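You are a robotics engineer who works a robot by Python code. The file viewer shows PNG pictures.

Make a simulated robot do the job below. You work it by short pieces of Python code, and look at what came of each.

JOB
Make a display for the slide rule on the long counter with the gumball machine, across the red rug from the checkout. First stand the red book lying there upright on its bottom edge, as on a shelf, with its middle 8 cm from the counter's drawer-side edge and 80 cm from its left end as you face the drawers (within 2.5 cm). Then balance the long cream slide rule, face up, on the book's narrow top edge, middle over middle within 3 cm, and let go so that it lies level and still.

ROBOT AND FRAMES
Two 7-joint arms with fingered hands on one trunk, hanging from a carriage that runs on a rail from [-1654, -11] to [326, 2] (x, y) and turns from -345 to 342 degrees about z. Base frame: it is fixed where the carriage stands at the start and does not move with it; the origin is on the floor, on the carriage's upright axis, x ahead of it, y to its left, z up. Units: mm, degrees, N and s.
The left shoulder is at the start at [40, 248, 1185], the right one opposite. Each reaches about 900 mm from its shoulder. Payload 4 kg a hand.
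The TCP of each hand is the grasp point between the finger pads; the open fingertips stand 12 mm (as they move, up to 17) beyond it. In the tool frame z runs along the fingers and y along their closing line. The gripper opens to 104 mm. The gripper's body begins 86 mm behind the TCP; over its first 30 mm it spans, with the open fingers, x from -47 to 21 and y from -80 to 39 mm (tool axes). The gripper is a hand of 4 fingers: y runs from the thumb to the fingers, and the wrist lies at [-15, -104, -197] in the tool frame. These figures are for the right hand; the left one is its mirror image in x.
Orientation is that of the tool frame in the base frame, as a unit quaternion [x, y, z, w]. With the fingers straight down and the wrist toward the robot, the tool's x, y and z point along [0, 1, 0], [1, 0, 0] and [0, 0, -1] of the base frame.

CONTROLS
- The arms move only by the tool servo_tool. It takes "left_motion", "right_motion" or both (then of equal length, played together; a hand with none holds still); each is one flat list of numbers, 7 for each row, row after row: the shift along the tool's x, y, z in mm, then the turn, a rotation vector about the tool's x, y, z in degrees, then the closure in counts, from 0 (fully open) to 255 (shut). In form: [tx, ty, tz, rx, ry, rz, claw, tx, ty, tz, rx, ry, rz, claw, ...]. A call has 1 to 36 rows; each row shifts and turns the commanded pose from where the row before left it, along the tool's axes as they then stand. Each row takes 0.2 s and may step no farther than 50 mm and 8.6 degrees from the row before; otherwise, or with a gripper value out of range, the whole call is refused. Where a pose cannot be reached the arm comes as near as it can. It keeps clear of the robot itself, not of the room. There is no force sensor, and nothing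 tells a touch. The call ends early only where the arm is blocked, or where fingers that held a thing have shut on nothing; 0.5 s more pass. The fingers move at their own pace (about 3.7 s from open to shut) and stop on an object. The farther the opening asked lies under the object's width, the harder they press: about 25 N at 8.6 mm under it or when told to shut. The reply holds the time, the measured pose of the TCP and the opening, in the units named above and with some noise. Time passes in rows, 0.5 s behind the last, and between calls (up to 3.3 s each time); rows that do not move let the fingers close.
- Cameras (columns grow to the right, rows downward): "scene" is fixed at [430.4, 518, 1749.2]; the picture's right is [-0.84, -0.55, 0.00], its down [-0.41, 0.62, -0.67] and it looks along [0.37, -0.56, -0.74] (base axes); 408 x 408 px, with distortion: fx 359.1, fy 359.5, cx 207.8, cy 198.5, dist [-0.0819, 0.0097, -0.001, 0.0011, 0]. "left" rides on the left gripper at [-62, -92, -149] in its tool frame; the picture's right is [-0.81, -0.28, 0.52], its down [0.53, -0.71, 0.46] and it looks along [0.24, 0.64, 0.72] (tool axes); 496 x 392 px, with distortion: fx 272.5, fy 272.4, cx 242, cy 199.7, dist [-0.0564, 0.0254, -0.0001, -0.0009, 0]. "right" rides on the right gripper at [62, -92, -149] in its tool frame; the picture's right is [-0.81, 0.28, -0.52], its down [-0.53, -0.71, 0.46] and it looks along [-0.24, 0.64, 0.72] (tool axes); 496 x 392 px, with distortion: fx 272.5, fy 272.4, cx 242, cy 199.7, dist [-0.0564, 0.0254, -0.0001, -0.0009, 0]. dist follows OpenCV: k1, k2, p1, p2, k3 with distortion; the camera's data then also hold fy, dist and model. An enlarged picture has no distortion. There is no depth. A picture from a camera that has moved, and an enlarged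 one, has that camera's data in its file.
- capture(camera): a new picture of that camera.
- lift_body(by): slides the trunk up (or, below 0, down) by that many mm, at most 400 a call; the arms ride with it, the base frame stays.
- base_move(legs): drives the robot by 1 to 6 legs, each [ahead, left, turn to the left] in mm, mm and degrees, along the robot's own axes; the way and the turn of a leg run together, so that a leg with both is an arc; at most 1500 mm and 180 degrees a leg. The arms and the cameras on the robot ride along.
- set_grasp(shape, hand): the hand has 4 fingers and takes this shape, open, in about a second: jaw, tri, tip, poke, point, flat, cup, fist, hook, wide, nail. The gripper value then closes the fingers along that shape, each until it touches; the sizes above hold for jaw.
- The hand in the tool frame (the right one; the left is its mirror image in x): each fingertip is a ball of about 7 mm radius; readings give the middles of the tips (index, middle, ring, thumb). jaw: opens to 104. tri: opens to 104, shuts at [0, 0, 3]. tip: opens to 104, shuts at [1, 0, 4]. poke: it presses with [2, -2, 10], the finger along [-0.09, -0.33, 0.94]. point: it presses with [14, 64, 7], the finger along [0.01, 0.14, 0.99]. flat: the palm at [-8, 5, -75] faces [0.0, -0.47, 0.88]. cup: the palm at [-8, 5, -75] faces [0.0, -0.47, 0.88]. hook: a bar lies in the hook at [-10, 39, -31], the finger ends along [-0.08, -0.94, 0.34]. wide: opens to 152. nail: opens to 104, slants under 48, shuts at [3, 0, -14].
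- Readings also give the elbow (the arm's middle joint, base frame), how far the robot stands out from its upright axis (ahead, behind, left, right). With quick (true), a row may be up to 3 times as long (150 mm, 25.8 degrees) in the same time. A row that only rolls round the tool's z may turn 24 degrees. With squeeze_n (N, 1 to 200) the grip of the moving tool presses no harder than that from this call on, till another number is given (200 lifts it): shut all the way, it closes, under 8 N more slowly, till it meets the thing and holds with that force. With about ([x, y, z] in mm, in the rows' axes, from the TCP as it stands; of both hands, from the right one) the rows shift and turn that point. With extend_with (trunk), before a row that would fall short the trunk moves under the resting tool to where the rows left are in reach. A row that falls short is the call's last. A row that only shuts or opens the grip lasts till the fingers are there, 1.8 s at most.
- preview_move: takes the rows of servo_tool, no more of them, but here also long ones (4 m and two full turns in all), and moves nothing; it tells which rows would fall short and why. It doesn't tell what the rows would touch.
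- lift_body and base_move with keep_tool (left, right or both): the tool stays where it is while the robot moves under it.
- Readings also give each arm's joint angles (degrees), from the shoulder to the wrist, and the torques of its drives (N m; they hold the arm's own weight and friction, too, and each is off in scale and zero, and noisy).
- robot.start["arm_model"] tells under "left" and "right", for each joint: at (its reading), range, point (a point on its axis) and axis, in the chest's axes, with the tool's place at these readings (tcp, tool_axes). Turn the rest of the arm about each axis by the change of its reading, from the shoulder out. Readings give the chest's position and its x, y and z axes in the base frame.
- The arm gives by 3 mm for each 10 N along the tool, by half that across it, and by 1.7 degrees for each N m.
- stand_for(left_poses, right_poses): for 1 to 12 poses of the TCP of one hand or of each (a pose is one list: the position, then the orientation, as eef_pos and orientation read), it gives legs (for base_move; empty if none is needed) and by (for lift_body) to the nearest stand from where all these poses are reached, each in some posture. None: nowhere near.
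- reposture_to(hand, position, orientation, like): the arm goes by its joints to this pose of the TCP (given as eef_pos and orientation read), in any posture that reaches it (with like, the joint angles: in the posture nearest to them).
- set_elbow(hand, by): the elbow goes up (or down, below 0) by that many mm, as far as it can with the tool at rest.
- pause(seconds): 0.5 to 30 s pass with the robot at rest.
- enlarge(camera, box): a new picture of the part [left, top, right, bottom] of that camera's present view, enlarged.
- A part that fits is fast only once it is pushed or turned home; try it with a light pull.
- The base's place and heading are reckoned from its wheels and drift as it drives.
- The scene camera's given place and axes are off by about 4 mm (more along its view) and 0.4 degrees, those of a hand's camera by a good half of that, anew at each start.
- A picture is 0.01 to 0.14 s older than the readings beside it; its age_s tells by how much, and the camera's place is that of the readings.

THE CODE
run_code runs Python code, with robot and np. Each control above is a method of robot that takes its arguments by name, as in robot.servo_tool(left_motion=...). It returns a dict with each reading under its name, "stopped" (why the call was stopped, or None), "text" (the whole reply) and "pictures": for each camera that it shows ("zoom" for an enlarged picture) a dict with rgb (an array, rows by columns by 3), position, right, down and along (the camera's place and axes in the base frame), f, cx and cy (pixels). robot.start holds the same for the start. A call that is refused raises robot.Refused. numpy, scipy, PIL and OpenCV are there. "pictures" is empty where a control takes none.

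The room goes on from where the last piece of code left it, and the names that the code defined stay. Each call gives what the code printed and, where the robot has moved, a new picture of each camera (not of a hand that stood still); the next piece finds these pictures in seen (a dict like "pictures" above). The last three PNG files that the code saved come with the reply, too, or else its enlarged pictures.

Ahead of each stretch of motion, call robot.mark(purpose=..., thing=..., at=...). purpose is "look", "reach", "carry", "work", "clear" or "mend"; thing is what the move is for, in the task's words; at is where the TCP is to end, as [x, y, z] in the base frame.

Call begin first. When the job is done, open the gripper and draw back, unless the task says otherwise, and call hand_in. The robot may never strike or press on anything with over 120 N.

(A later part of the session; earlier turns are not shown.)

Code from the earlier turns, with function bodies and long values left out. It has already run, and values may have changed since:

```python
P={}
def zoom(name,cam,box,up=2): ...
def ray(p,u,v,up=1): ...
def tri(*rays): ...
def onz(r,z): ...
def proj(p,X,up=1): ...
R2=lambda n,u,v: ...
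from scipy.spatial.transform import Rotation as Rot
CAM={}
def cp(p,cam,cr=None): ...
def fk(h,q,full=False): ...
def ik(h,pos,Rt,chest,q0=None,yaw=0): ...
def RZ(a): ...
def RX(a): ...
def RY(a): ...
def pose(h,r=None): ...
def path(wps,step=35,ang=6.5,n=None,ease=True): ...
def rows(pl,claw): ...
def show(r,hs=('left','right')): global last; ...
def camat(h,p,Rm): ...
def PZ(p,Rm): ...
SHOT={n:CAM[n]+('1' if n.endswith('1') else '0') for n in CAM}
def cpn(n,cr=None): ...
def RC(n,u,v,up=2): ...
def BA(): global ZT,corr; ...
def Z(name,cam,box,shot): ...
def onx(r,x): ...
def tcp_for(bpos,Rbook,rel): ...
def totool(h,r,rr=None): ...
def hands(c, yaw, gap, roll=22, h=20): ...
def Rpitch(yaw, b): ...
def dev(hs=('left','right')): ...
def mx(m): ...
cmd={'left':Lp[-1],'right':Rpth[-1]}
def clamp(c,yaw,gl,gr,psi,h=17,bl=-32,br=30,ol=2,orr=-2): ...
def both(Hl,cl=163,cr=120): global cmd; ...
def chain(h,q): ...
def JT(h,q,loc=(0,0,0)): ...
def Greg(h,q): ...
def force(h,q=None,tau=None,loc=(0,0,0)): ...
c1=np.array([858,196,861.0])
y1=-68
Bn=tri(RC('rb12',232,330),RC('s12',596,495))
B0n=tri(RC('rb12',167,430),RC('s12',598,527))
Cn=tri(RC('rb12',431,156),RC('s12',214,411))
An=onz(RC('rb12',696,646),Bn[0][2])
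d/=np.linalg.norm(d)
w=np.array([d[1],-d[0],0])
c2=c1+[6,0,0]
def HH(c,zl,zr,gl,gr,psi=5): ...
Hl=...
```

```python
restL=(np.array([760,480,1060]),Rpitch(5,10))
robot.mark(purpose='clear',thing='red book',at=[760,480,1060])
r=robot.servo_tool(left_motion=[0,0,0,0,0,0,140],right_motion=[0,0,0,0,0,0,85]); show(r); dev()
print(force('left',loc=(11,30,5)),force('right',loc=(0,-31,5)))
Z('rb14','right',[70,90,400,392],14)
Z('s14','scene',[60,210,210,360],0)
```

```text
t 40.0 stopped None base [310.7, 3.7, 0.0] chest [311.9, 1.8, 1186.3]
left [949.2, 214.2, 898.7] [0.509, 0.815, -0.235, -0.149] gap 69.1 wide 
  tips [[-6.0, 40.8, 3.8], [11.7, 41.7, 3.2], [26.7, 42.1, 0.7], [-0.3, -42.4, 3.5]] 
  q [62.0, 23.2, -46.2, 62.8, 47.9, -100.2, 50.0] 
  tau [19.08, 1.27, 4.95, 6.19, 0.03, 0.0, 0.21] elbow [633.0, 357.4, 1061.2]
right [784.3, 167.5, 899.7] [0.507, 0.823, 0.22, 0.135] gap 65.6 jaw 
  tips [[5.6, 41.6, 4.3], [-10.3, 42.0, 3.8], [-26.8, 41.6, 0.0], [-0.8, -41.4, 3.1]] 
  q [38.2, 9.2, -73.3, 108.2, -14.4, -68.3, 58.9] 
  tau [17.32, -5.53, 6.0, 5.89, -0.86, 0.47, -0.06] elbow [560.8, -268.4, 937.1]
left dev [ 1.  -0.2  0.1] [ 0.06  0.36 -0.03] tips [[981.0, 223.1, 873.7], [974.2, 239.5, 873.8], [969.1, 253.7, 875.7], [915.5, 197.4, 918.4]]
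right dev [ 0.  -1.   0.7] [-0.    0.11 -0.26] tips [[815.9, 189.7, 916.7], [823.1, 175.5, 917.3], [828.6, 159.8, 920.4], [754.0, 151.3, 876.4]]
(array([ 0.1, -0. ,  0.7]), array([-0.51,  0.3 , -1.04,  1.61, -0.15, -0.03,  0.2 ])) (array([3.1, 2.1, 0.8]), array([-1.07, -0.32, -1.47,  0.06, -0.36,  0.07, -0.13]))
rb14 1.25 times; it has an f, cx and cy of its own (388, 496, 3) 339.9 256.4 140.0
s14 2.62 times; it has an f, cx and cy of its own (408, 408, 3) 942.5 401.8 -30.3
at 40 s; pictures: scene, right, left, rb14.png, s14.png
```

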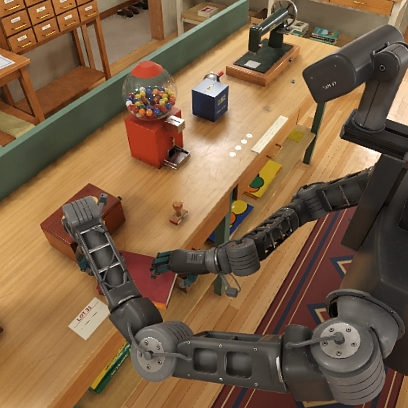

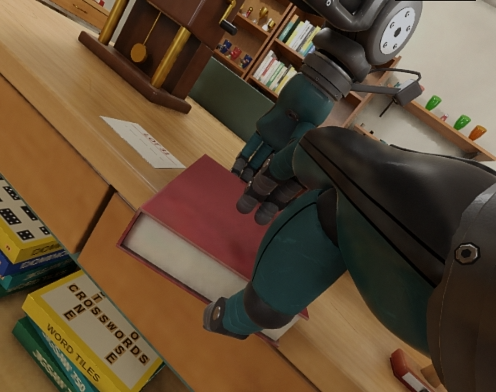

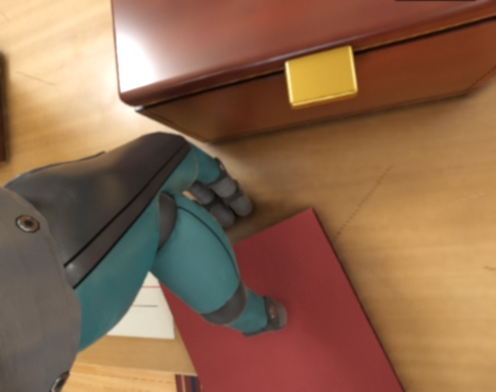

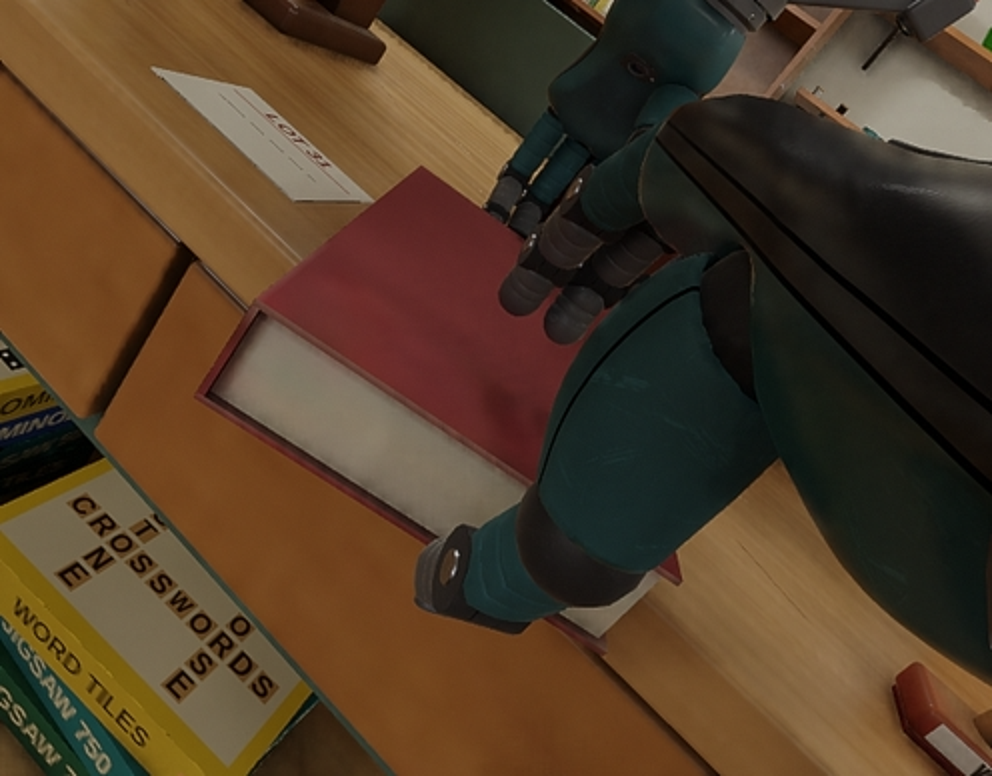

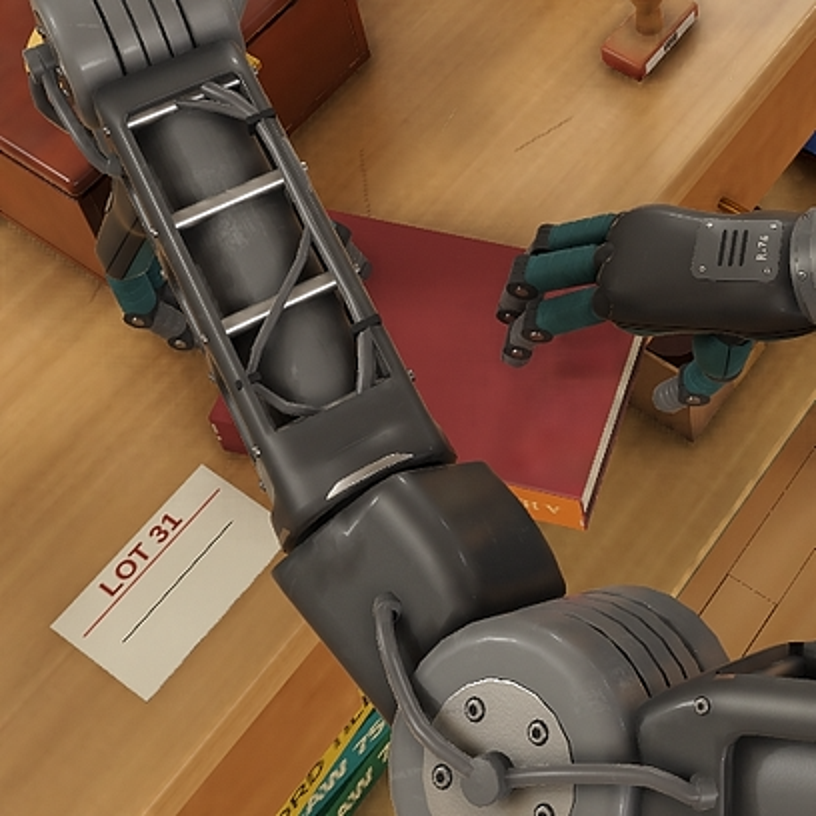

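```python
Bn=tri(RC('rb14',255,299),RC('s14',581,498));B0n=tri(RC('rb14',194,397),RC('s14',585,530));Cn=tri(RC('rb14',421,165),RC('s14',207,419))
print(Bn,B0n,Cn)
An=onz(RC('rb14',683,584),Bn[0][2]); print('A',An,np.linalg.norm(An-Bn[0]))
d=(Cn[0]-Bn[0]); d[2]=0; d/=np.linalg.norm(d); w=np.array([d[1],-d[0],0])
cb=(Bn[0]+Cn[0])/2+w*64.7; hd=np.degrees(np.arctan2(d[1],d[0])); print('centre',cb,'heading',hd)
print('PIP cap',tri(totool('right',RC('rb14',572,198)),totool('right',RC('s14',537,335))),'DIP cap',tri(totool('right',RC('rb14',528,248)),totool('right',RC('s14',516,351))),'IP',tri(totool('right',RC('rb14',451,565)),totool('right',RC('s14',694,399))))
old={'right_eef_pos':[780.3,-190.8,1151.0],'right_orientation':[0.706,0.708,0.001,0]}
for n,uv,x in [('MCP',(250,335),12),('PIP',(181,481),18),('pad low',(335,392),12),('thumb base',(497,345),8)]: print(n,onx(totool('right',RC('st2',*uv),old),x))
print('counter face: lower edge corner at drawer gap',onz(RC('rb14',180,243),831),onz(RC('rb14',180,243),826),onz(RC('rb14',180,243),821))
print(tri(RC('rb14',196,261),RC('rb',37,194)),tri(RC('rb14',196,261),RC('rb12',190,291)))
```

```text
(array([747.9, 226.8, 894.7]), [0.2, 0.2]) (array([748.8, 227.4, 861. ]), [0.6, 0.6]) (array([930.3, 294.2, 893.6]), [1.1, 1.1])
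A [792.8 105.4 894.7] 129.43712759482884
centre [861.5257185  199.81081522 894.15      ] heading 20.280155792866626
PIP cap (array([ 17.2,  44.3, -35.6]), [0.0, 0.0]) DIP cap (array([ 15. ,  45. , -10.5]), [0.1, 0.1]) IP (array([ 10.2, -48. , -20.5]), [0.2, 0.2])
MCP [ 12.   32.4 -74.7]
PIP [ 18.   44.8 -34.4]
pad low [ 12.   10.1 -68. ]
thumb base [  8.  -25.9 -91.1]
counter face: lower edge corner at drawer gap [832. 316. 831.] [839.  321.4 826. ] [846.  326.8 821. ]
(array([829. , 303.3, 832.4]), [0.2, 0.2]) (array([837.7, 310.1, 826.1]), [0.3, 0.3])
at 40 s; pictures: none, as the robot has not moved
```

```python
cbk=np.array([cb[0],cb[1],877.5]); Rbk=RZ(hd-90)
pp=cbk-d*48-w*5; Rp=Rpitch(hd,90)
N=16
Rpth=path([cmd['right'],(cbk-d*84-w*3+[0,0,1],Rpitch(hd+3,62)),(cbk-d*66-w*5,Rpitch(hd,85)),(pp,Rp)],step=10,ang=6,n=N)
restL=(np.array([810,450,1010]),Rpitch(-25,20))
Lp=path([cmd['left'],(cmd['left'][0]+[-5,10,60],Rpitch(22,-28)),restL],step=25,ang=6,n=N)
sph=[((0,-41.5,3),7),((0,-48,-20),10),((4,-42,-50),13),((6,-35,-72),16),((6,41.5,4),7),((-27,41.5,0),7),((6,44,-35),10),((-8,5,-85),15)]
def dbook(x):
    q=np.abs(Rbk.T@(x-cbk))-[64.7,96.9,16.3]; return np.linalg.norm(np.maximum(q,0))
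print([round(min(dbook(p+Rm@np.array(c))-r_ for c,r_ in sph)) for p,Rm in Rpth])
lm=rows(Lp,140); rm=rows(Rpth,[85]*(N-3)+[105]*3); print(mx(lm),mx(rm),pp)
print(robot.preview_move(left_motion=lm,right_motion=rm)['text'])
print(proj(camat('left',*restL),[[914,149,861],[914,214,1055],[914,85,1055],[914,285,1058],[914,13,1058]]).round(0))
print([np.round(p).tolist() for p,_ in Lp[:7]])
```

```text
[14, 13, 13, 12, 10, 10, 11, 11, 13, 14, 16, 17, 18, 15, 13, 13, 13]
(16, np.float64(35.7), np.float64(8.34)) (16, np.float64(7.0), np.float64(5.83)) [814.76823068 187.8635422  877.5       ]
every row is in reach
left fingertips at the last pose, as now bent (base frame): [[845.0, 428.0, 1021.0], [852.0, 444.0, 1021.0], [859.0, 458.0, 1025.0], [777.0, 467.0, 993.0]]
right fingertips at the last pose, as now bent (base frame): [[816.0, 194.0, 918.0], [821.0, 178.0, 918.0], [824.0, 162.0, 919.0], [818.0, 187.0, 835.0]]
[[418. 130.]
 [332.  28.]
 [404. -39.]
 [286.  65.]
 [442. -79.]]
[[948.0, 214.0, 899.0], [948.0, 215.0, 903.0], [948.0, 216.0, 918.0], [946.0, 219.0, 941.0], [943.0, 225.0, 959.0], [939.0, 233.0, 969.0], [932.0, 244.0, 977.0]]
at 40 s; pictures: scene
```

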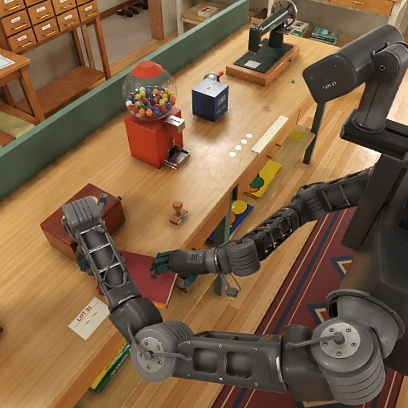

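```python
N=19
Rpth=path([cmd['right'],(cbk-d*84-w*3+[0,0,1],Rpitch(hd+3,62)),(cbk-d*66-w*5,Rpitch(hd,85)),(pp,Rp)],step=10,ang=6,n=N)
restL=(np.array([810,460,1060]),Rpitch(-32,33))
Lp=path([cmd['left'],(cmd['left'][0]+[-5,10,60],Rpitch(22,-28)),restL],step=25,ang=6,n=N)
lm=rows(Lp,140); rm=rows(Rpth,[85]*(N-3)+[115]*3); print(mx(lm),mx(rm))
print(proj(camat('left',*restL),[[914,149,861],[914,214,1055],[914,85,1055],[914,285,1058],[914,13,1058]]).round(0))
pv=robot.preview_move(left_motion=lm,right_motion=rm); print(pv['text'])
if 'every row is in reach' in pv['text']:
    robot.mark(purpose='reach',thing='red book',at=[float(x) for x in pp.round()])
    r=robot.servo_tool(left_motion=lm,right_motion=rm); show(r); cmd={'left':Lp[-1],'right':Rpth[-1]}; dev()
    print(force('right'))
    Z('s15','scene',[60,210,210,360],0)
```

```text
(19, np.float64(29.7), np.float64(8.18)) (19, np.float64(6.3), np.float64(4.89))
[[431. 193.]
 [349. 109.]
 [400.  62.]
 [313. 137.]
 [424.  38.]]
every row is in reach
left fingertips at the last pose, as now bent (base frame): [[840.0, 436.0, 1079.0], [849.0, 451.0, 1079.0], [856.0, 465.0, 1083.0], [783.0, 478.0, 1035.0]]
right fingertips at the last pose, as now bent (base frame): [[816.0, 194.0, 918.0], [821.0, 178.0, 918.0], [824.0, 162.0, 919.0], [817.0, 187.0, 835.0]]
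t 44.6 stopped None base [310.7, 3.8, 0.0] chest [311.9, 1.9, 1186.2]
left [812.9, 461.2, 1060.6] [0.839, 0.464, 0.137, 0.249] gap 69.2 wide 
  tips [[-6.0, 40.8, 3.8], [11.7, 41.7, 3.2], [26.7, 42.1, 0.7], [-0.3, -42.4, 3.5]] 
  q [65.2, 105.0, -72.4, 108.5, 157.3, -29.6, -70.4] 
  tau [6.43, 5.36, 8.04, 0.63, 0.59, 0.14, 0.23] elbow [305.1, 568.4, 1218.5]
right [812.9, 188.4, 876.9] [0.404, 0.582, 0.579, 0.403] gap 56.1 jaw 
  tips [[6.3, 35.5, 4.3], [-11.4, 34.8, 3.6], [-26.6, 36.4, -0.4], [0.0, -35.7, 2.9]] 
  q [33.9, -2.5, -89.3, 62.6, -101.5, -76.7, 128.0] 
  tau [16.22, -9.76, 3.8, 5.02, -0.73, -0.76, -0.04] elbow [531.9, -201.9, 914.0]
left dev [2.9 1.2 0.6] [-0.07  0.02 -0.13] tips [[840.4, 436.8, 1079.7], [850.2, 451.6, 1080.6], [857.3, 464.9, 1082.9], [784.2, 478.8, 1034.6]]
right dev [-1.9  0.5 -0.6] [-0.15  0.21  0.11] tips [[814.9, 195.9, 912.4], [820.4, 179.1, 911.7], [821.9, 163.4, 913.3], [815.5, 189.3, 841.2]]
(array([-4.8, -2.9,  1.4]), array([ 1.12, -0.99, -0.52, -1.73, -0.16, -0.07, -0.07]))
s15 2.62 times; it has an f, cx and cy of its own (408, 408, 3) 942.5 401.8 -30.3
at 45 s; pictures: scene, right, left, s15.png
```

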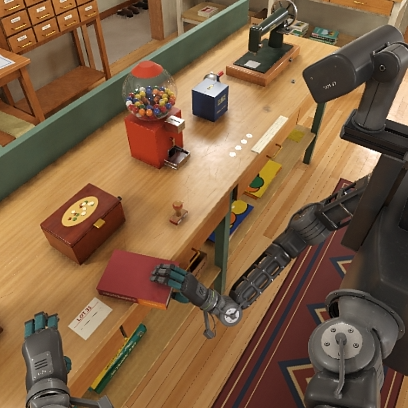

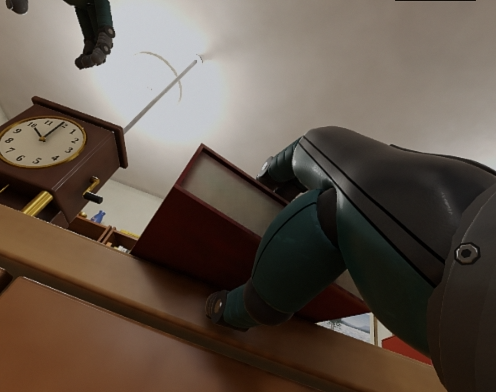

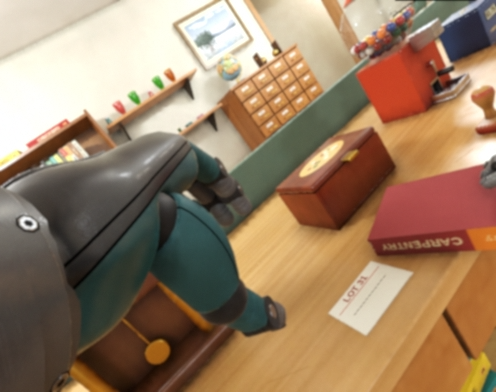

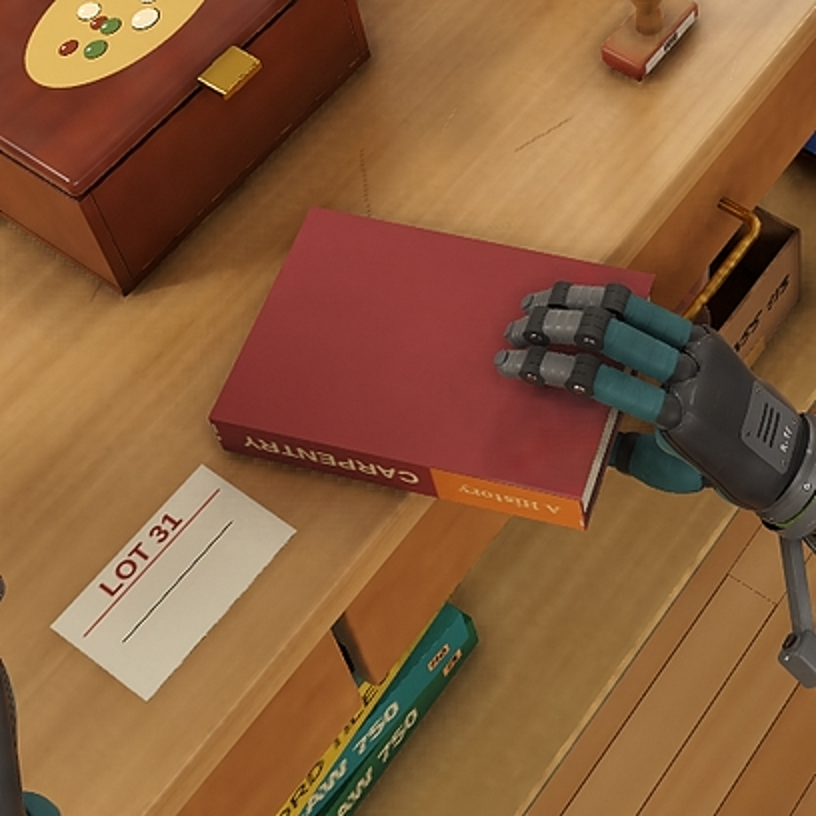

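```python
def moveR(pl,cl,**kw):
    m=rows([cmd['right']]+list(pl),cl); print(mx(m))
    r=robot.servo_tool(right_motion=m,**kw); cmd['right']=pl[-1]; show(r,['right']); dev(['right']); return r
g=(pp+d*2+[0,0,1],Rp)
r=moveR([g,g],255)
print(force('right'))
Z('s16','scene',[80,230,220,330],0)
Z('rb16','right',[130,110,400,350],16)
```

```text
(2, np.float64(2.2), np.float64(0.0))
t 45.5 stopped None base [310.7, 3.7, 0.0] chest [311.9, 1.9, 1186.2]
right [816.3, 187.9, 877.9] [0.404, 0.583, 0.578, 0.403] gap 38.0 jaw 
  tips [[6.0, 24.1, 4.7], [-11.5, 25.6, 3.8], [-27.4, 24.2, 0.1], [-0.2, -27.1, 3.0]] 
  q [34.0, -2.6, -89.2, 62.4, -101.4, -76.5, 128.1] 
  tau [17.13, -9.24, 4.31, 5.37, -0.71, -0.6, -0.16] elbow [534.9, -203.5, 917.7]
right dev [-0.3 -0.7 -0.6] [-0.29  0.3   0.11] tips [[818.7, 195.3, 902.0], [824.0, 178.6, 903.5], [826.1, 162.4, 902.2], [819.0, 188.6, 850.8]]
(array([-3.2, -2. ,  1.8]), array([ 1.3 , -0.28, -0.49, -1.29, -0.22, -0.  , -0.19]))
s16 2.85 times; it has an f, cx and cy of its own (408, 408, 3) 1022.9 372.8 -32.7
rb16 1.58 times; it has an f, cx and cy of its own (388, 496, 3) 429.2 209.7 144.2
at 46 s; pictures: scene, right, s16.png, rb16.png
```

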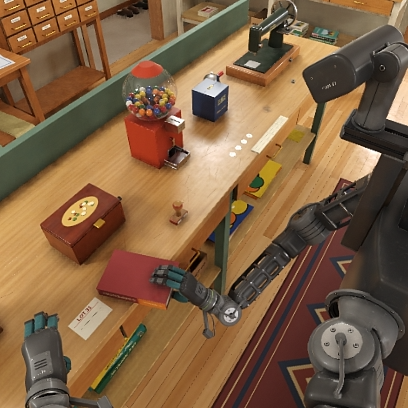

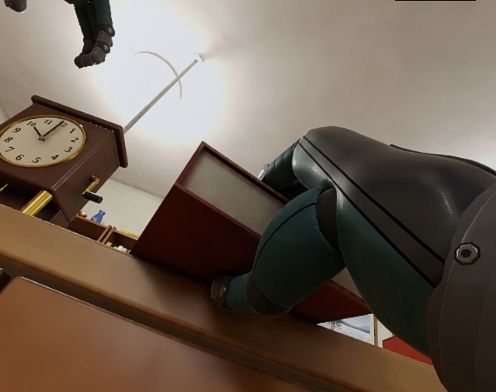

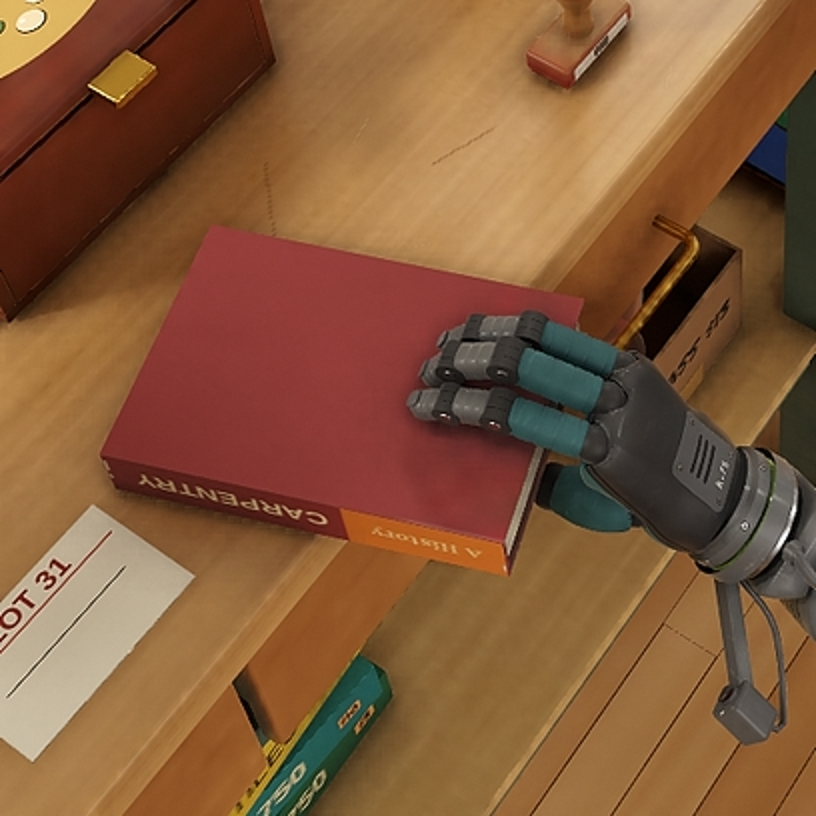

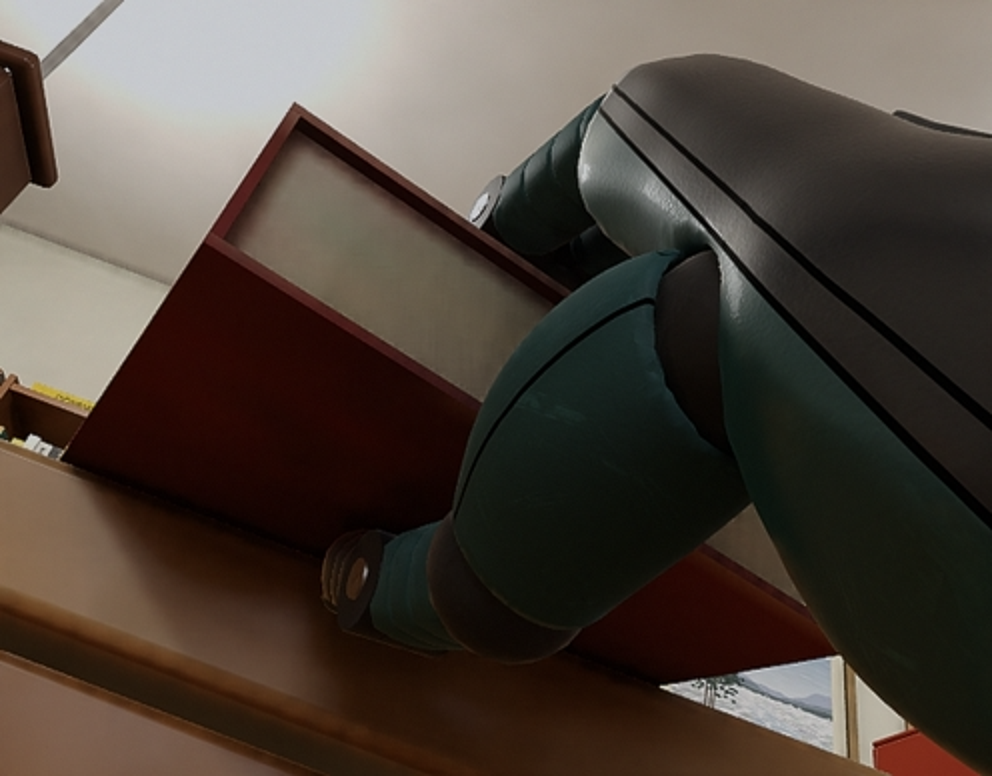

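```python
r=moveR([g,g],255)
print(force('right'))
P0=cbk+d*96.9; P0[2]=861.0
relP=Rp.T@(g[0]-P0)   # TCP relative to the pivot edge, tool axes
hf=0.5
tgt=np.array([914.0,148.0]); Pf=np.array([tgt[0]-16.3,tgt[1]-0.1,861.0])
def tilt(th,Pv,h): 
    Rm=Rpitch(h,90-th); return (np.array(Pv)+Rm@relP,Rm)
ths=[2,7,13,19,25,31,37,43,49,55,61,67,73,79,84,88,90]
up=[]
for th in ths:
    t=np.clip((th-28)/62,0,1); sm=t*t*(3-2*t); lift=1.5*min(th/15,1)+20*np.clip((th-25)/25,0,1)
    up.append(tilt(th,P0+(Pf-P0)*sm+[0,0,lift],hd+(hf-hd)*sm))
m=rows([cmd['right']]+up,255); print(mx(m),relP,up[-1][0])
print(robot.preview_move(right_motion=m+rows([up[-1],(up[-1][0]+[0,0,80],up[-1][1])],255))['text'])
```

```text
(2, np.float64(0.0), np.float64(0.0))
t 46.6 stopped None base [310.7, 3.7, 0.0] chest [311.9, 1.9, 1186.1]
right [816.2, 188.3, 877.6] [0.403, 0.583, 0.577, 0.405] gap 25.4 jaw 
  tips [[5.1, 19.5, 3.6], [-11.8, 19.8, 3.0], [-27.7, 20.1, 1.5], [0.0, -22.0, 3.2]] 
  q [34.1, -2.6, -89.2, 62.3, -101.5, -76.4, 127.9] 
  tau [18.1, -8.84, 4.54, 5.68, -0.68, -0.95, -0.08] elbow [534.9, -203.5, 917.7]
right dev [-0.4 -0.3 -0.9] [-0.49  0.14  0.  ] tips [[817.9, 194.5, 897.0], [823.2, 178.4, 897.5], [827.3, 163.0, 897.9], [819.1, 189.2, 855.6]]
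(array([-3.2, -3.2,  2.8]), array([ 1.78, -0.11, -0.7 , -1.08, -0.14, -0.02, -0.09]))
(17, np.float64(19.0), np.float64(6.65)) [   5.    17.5 -142.9] [ 915.15570098  153.05252399 1025.4       ]
every row is in reach
right fingertips at the last pose, as now bent (base frame): [[935.0, 158.0, 1100.0], [935.0, 141.0, 1101.0], [935.0, 125.0, 1103.0], [893.0, 152.0, 1101.0]]
at 47 s; pictures: scene, right
```

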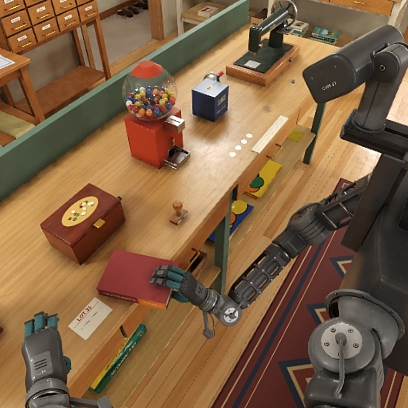

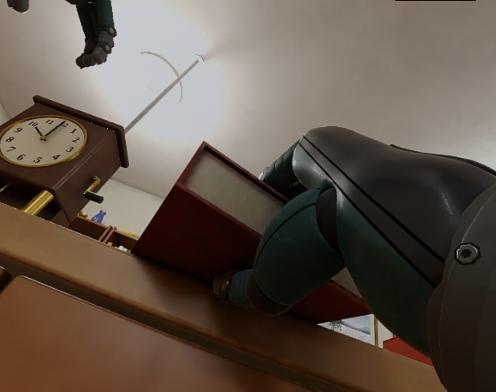

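```python
robot.mark(purpose='carry',thing='red book',at=[915,153,1004])
r=moveR(up,255)
print(force('right'))
Z('s17','scene',[70,160,210,300],0)
Z('l17','left',[300,40,496,250],17)
Z('r17','right',[100,90,400,392],17)
```

```text
(17, np.float64(19.0), np.float64(6.65))
t 51.1 stopped None base [310.7, 3.7, 0.0] chest [311.6, 1.7, 1186.5]
right [915.3, 150.4, 1023.5] [0.705, 0.71, -0.001, 0.001] gap 22.4 jaw 
  tips [[6.3, 19.4, 3.6], [-11.1, 19.7, 4.5], [-28.3, 18.6, 0.6], [-0.1, -23.0, 3.0]] 
  q [74.5, -9.6, -62.8, 67.0, 28.9, -93.2, 60.6] 
  tau [31.06, -4.64, 8.29, 4.18, -1.13, 0.69, -0.1] elbow [658.2, -166.3, 1115.8]
right dev [ 0.1 -2.7 -1.9] [-0.16 -0.   -0.1 ] tips [[934.7, 156.8, 1019.9], [935.1, 139.4, 1019.0], [934.1, 122.2, 1023.0], [892.3, 150.1, 1020.5]]
(array([2.9, 0.5, 5.3]), array([ 0.97, -1.45, -1.29, -0.08, -0.19, -0.  , -0.2 ]))
s17 2.86 times; it has an f, cx and cy of its own (408, 408, 3) 1025.3 401.7 111.5
l17 1.79 times; it has an f, cx and cy of its own (388, 496, 3) 486.9 24.8 294.8
r17 1.25 times; it has an f, cx and cy of its own (388, 496, 3) 339.9 237.0 140.0
at 51 s; pictures: scene, right, s17.png, l17.png, r17.png
```

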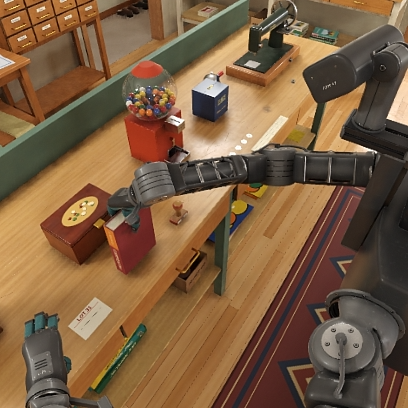

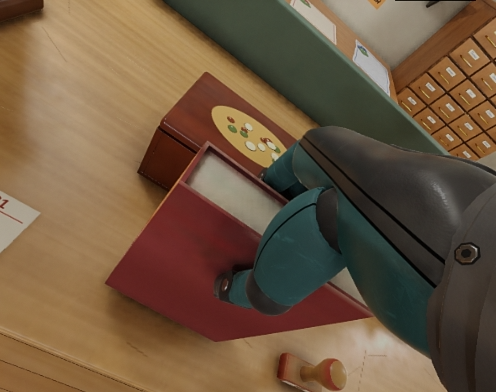

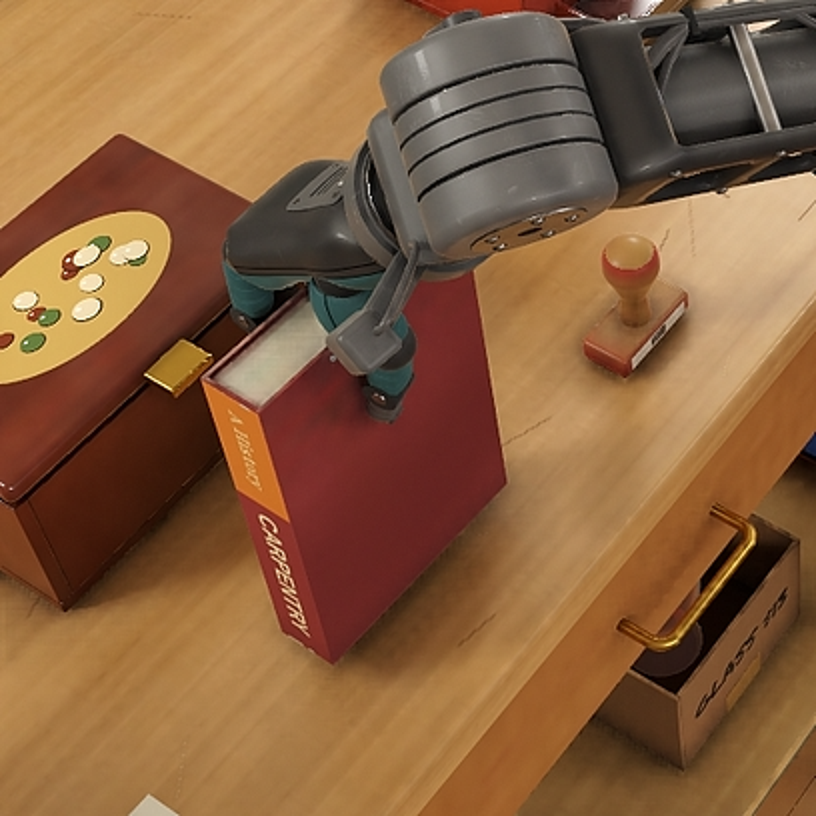

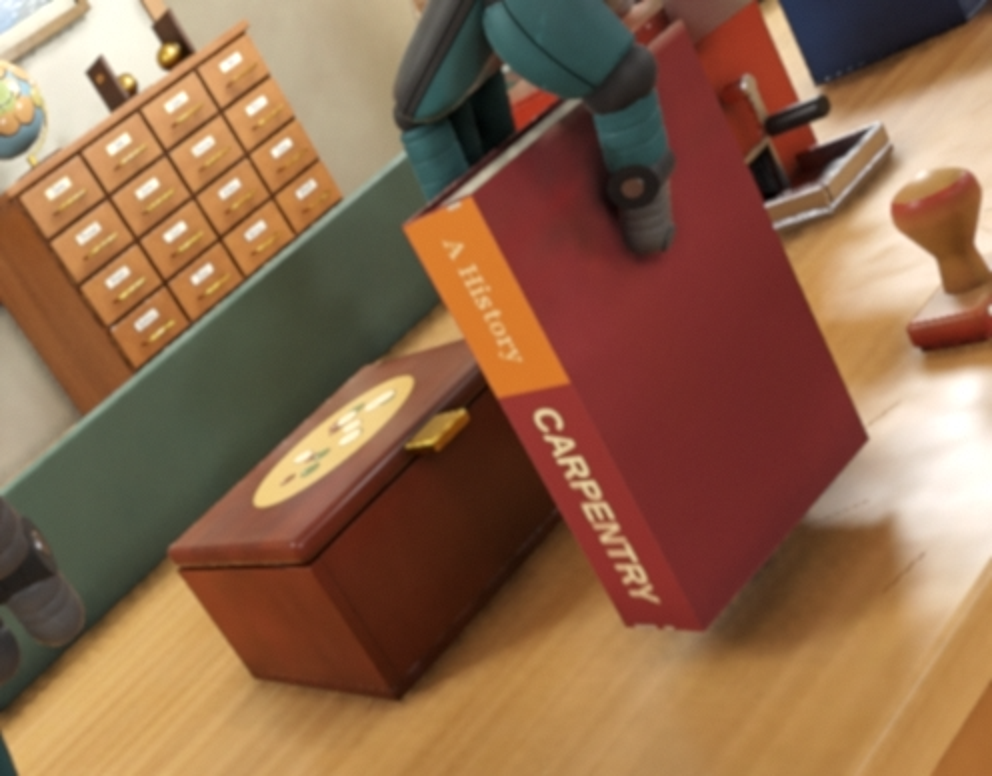

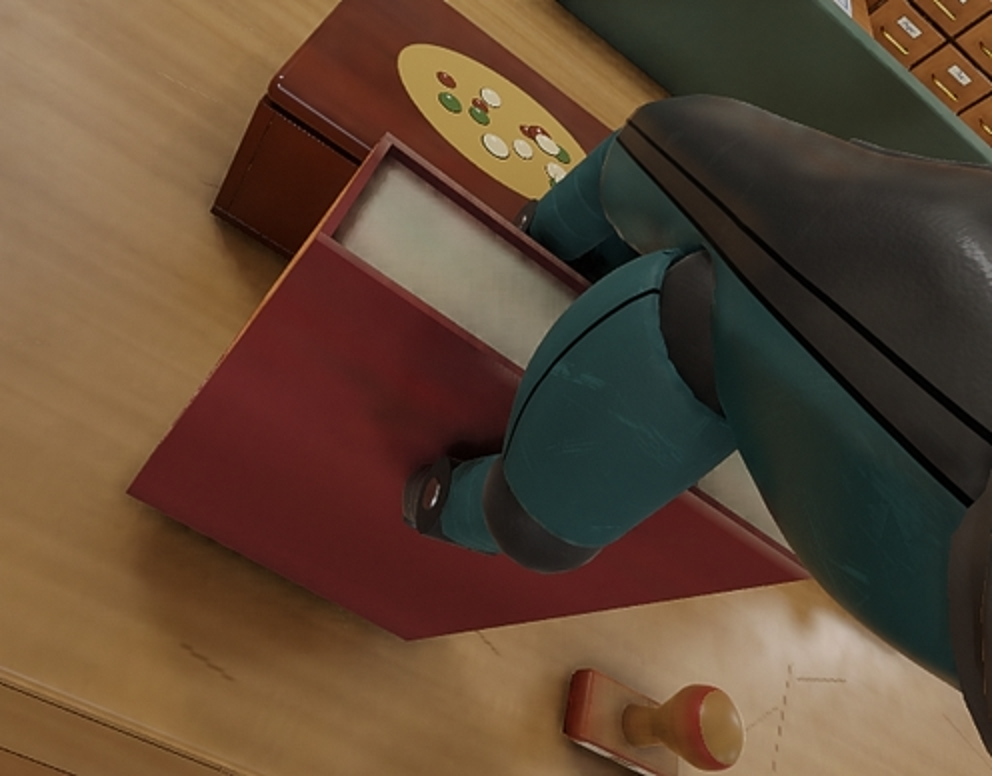

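```python
TB=tri(RC('s17',201,377),RC('l17',403,227),RC('r17',388,132))
TF=tri(RC('s17',259,414),RC('l17',472,196),RC('r17',315,236))
BF=tri(RC('s17',332,664),RC('l17',704,631),RC('r17',126,493))
BE=tri(RC('s17',507,483),RC('l17',869,438),RC('r17',408,641))
for n,v in zip(('top back','top front','bottom front','bottom fore'),(TB,TF,BF,BE)): print(n,v)
ez=TF[0]-BF[0]; ey=BF[0]-BE[0]; print('len',np.linalg.norm(ez),np.linalg.norm(ey),np.linalg.norm(TB[0]-TF[0]))
ez/=np.linalg.norm(ez); ey/=np.linalg.norm(ey); print('up',ez.round(4),'along',ey.round(4))
cen=(TF[0]+BE[0])/2+np.cross(ey,ez)*16; print('centre',cen)
print('edge r',[onz(RC('r17',*p),ZT) for p in [(2,667),(235,772)]],[onz(RC('r17',*p),ZT-30) for p in [(2,680),(215,774)]],'edge s',[onz(RC('s17',*p),ZT) for p in [(385,816),(816,300)]],'edge l',[onz(RC('l17',*p),ZT) for p in [(860,770),(990,575)]])
```

```text
top back (array([ 932.6,  209.5, 1071.9]), [0.9, 0.6, 0.4])
top front (array([ 899.2,  210.4, 1071.7]), [1.1, 0.5, 0.6])
bottom front (array([898. , 213.8, 879.2]), [0.5, 0.6, 0.6])
bottom fore (array([896. ,  84. , 876.9]), [1.0, 0.9, 0.8])
len 192.53376327283482 129.83578089263378 33.412722127955966
up [ 0.0062 -0.0177  0.9998] along [0.0154 0.9997 0.0177]
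centre [913.59779084 146.95534459 974.19595233]
edge r [array([836.9, 215.2, 860.8]), array([834.6, 125.6, 860.8])] [array([834.6, 212.9, 830.8]), array([832.7, 124.4, 830.8])] edge s [array([833. , 254.4, 860.8]), array([ 836.3, -117.6,  860.8])] edge l [array([834.6, 255.7, 860.8]), array([835.9, 156.8, 860.8])]
at 51 s; pictures: none, as the robot has not moved
```

```python
rv=np.cross(ez,[0,0,1]); p0_,R0_=cmd['right']; pl=[]
for f,dz in ((0.4,-6),(0.8,-12),(1,-16),(1,-18.5),(1,-20)):
    dR=Rot.from_rotvec(rv*f).as_matrix(); pl.append((cen+dR@(p0_-cen)+[0,-1*f,dz],dR@R0_))
r=moveR(pl,255); print(force('right'))
Z('s18','scene',[70,160,210,300],0)
Z('l18','left',[300,40,496,250],18)
Z('r18','right',[100,90,400,392],18)
```

```text
(5, np.float64(6.0), np.float64(0.43))
t 52.5 stopped None base [310.7, 3.7, 0.0] chest [311.7, 1.8, 1186.8]
right [916.1, 152.5, 1003.3] [0.705, 0.709, -0.007, 0.008] gap 22.9 jaw 
  tips [[6.3, 19.4, 3.6], [-10.8, 19.1, 4.1], [-28.3, 18.6, 0.6], [-0.1, -23.0, 3.0]] 
  q [78.9, -7.7, -72.1, 66.1, 36.8, -89.2, 65.6] 
  tau [29.87, -2.06, 9.17, 3.04, -1.17, 0.36, -0.08] elbow [665.2, -173.8, 1135.9]
right dev [ 1.3 -0.5 -2. ] [-0.2   0.27 -0.18] tips [[935.5, 158.8, 999.6], [935.3, 141.7, 999.5], [934.9, 124.3, 1003.3], [893.1, 152.2, 1000.3]]
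(array([ 2.9, -0.4,  4.3]), array([-0.03, -0.66, -0.92,  0.65, -0.19,  0.  , -0.14]))
s18 2.86 times; it has an f, cx and cy of its own (408, 408, 3) 1025.3 401.7 111.5
l18 1.79 times; it has an f, cx and cy of its own (388, 496, 3) 486.9 24.8 294.8
r18 1.25 times; it has an f, cx and cy of its own (388, 496, 3) 339.9 237.0 140.0
at 52 s; pictures: scene, right, s18.png, l18.png, r18.png
```

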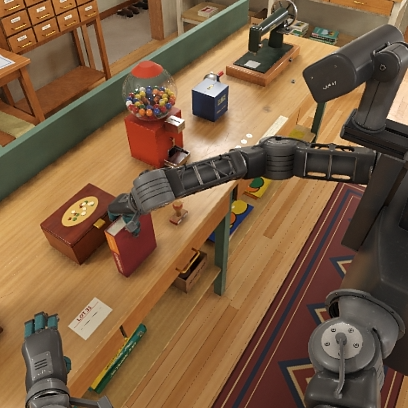

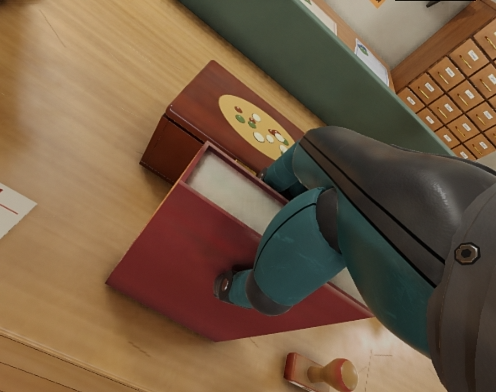

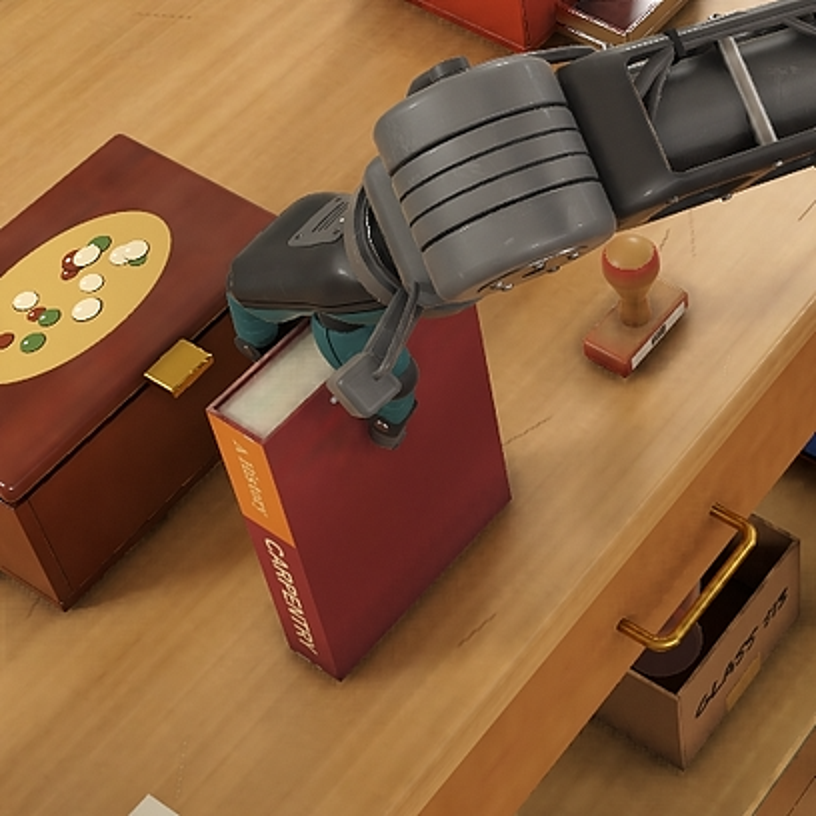

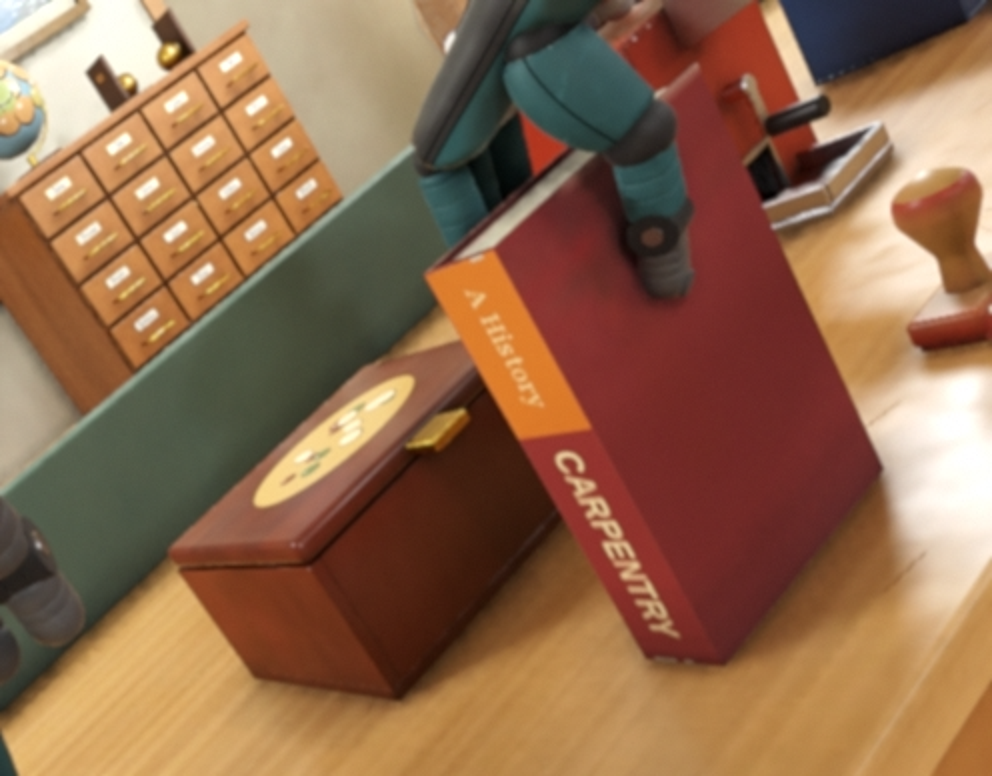

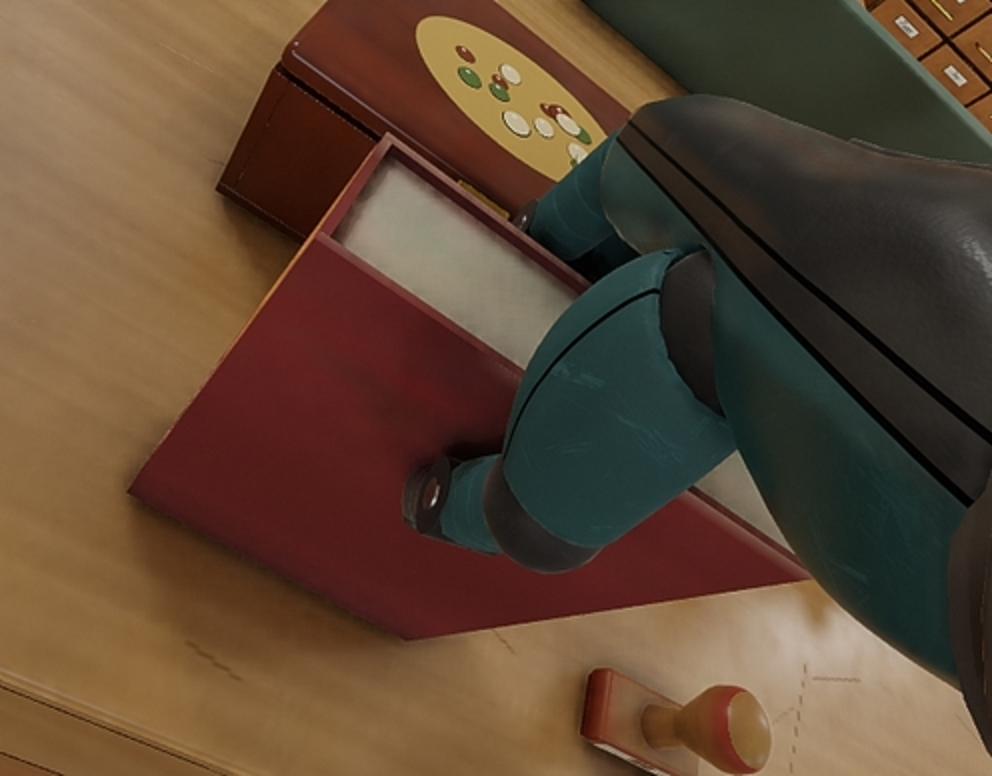

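```python
print('TF',tri(RC('s18',263,444),RC('l18',495,249),RC('r18',315,236)))
print('BF',tri(RC('s18',339,681),RC('l18',726,662),RC('r18',127,492)))
print('BE',tri(RC('s18',511,498),RC('l18',882,467),RC('r18',409,640)))
print('box corner',tri(RC('s18',65,610),RC('l18',399,698),RC('r18',216,188)))
print('scratch',tri(RC('s18',477,630),RC('l18',903,572),RC('r18',214,660)))
print('stamp corner',tri(RC('s18',586,356),RC('l18',922,350),RC('r18',591,673)))
```

```text
TF (array([ 900. ,  212.6, 1052.2]), [1.0, 0.3, 0.9])
BF (array([898. , 212.7, 861.7]), [0.6, 0.3, 0.4])
BE (array([897. ,  82.4, 860.3]), [0.9, 1.1, 0.7])
box corner (array([1038.9,  258.3,  862.3]), [0.3, 0.1, 0.4])
scratch (array([861.8, 153.7, 859.6]), [0.9, 1.2, 0.4])
stamp corner (array([920. , -14. , 861.5]), [0.5, 0.3, 0.8])
at 52 s; pictures: none, as the robot has not moved
```

```python
p0_,R0_=cmd['right']; g=(p0_+[-0.5,0,-2.5],R0_)
r=moveR([g],255); print(force('right'))
robot.mark(purpose='clear',thing='red book',at=[914,153,1095])
r=moveR([g],120); print(force('right'))
Z('s19','scene',[70,160,210,300],0)
Z('l19','left',[300,40,496,250],19)
```

```text
(1, np.float64(2.5), np.float64(0.0))
t 53.0 stopped None base [310.8, 3.8, 0.0] chest [312.3, 2.0, 1185.9]
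right [915.9, 152.4, 1003.0] [0.705, 0.709, -0.005, 0.009] gap 22.9 jaw 
  tips [[6.3, 19.4, 3.6], [-10.8, 19.1, 4.1], [-28.3, 18.6, 0.6], [-0.1, -23.0, 3.0]] 
  q [80.2, -7.1, -74.0, 66.5, 38.8, -88.6, 66.7] 
  tau [26.43, -2.3, 7.63, 1.5, -0.55, -0.29, -0.18] elbow [669.8, -176.4, 1137.6]
right dev [ 1.6 -0.6  0.2] [-0.12  0.03 -0.18] tips [[935.3, 158.7, 999.4], [935.1, 141.6, 999.2], [934.7, 124.2, 1003.1], [892.9, 152.1, 999.9]]
(array([ 1.5, -1.4, -1.2]), array([-0.2 , -1.69, -0.74,  0.13, -0.24, -0.05, -0.14]))
(1, np.float64(0.0), np.float64(0.0))
t 54.2 stopped None base [310.7, 3.7, 0.0] chest [311.3, 2.0, 1185.1]
right [915.8, 152.2, 1001.9] [0.705, 0.709, -0.007, 0.009] gap 55.8 jaw 
  tips [[6.1, 35.2, 4.1], [-11.7, 34.6, 4.0], [-28.5, 35.8, -0.5], [0.6, -37.0, 2.3]] 
  q [80.0, -7.2, -74.0, 66.3, 38.7, -88.5, 66.7] 
  tau [26.63, -1.91, 7.06, 2.4, -0.74, 0.17, -0.1] elbow [668.7, -175.4, 1139.7]
right dev [ 1.5 -0.8 -0.9] [-0.28  0.19 -0.18] tips [[951.0, 158.4, 997.8], [950.5, 140.6, 998.3], [951.8, 123.9, 1003.1], [878.8, 152.5, 999.5]]
(array([ 3.2,  0.2, -1.6]), array([-0.07, -0.98, -1.37,  1.09, -0.3 , -0.03, -0.13]))
s19 2.86 times; it has an f, cx and cy of its own (408, 408, 3) 1025.3 401.7 111.5
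l19 1.79 times; it has an f, cx and cy of its own (388, 496, 3) 486.9 24.8 294.8
at 54 s; pictures: scene, right, s19.png, l19.png
```

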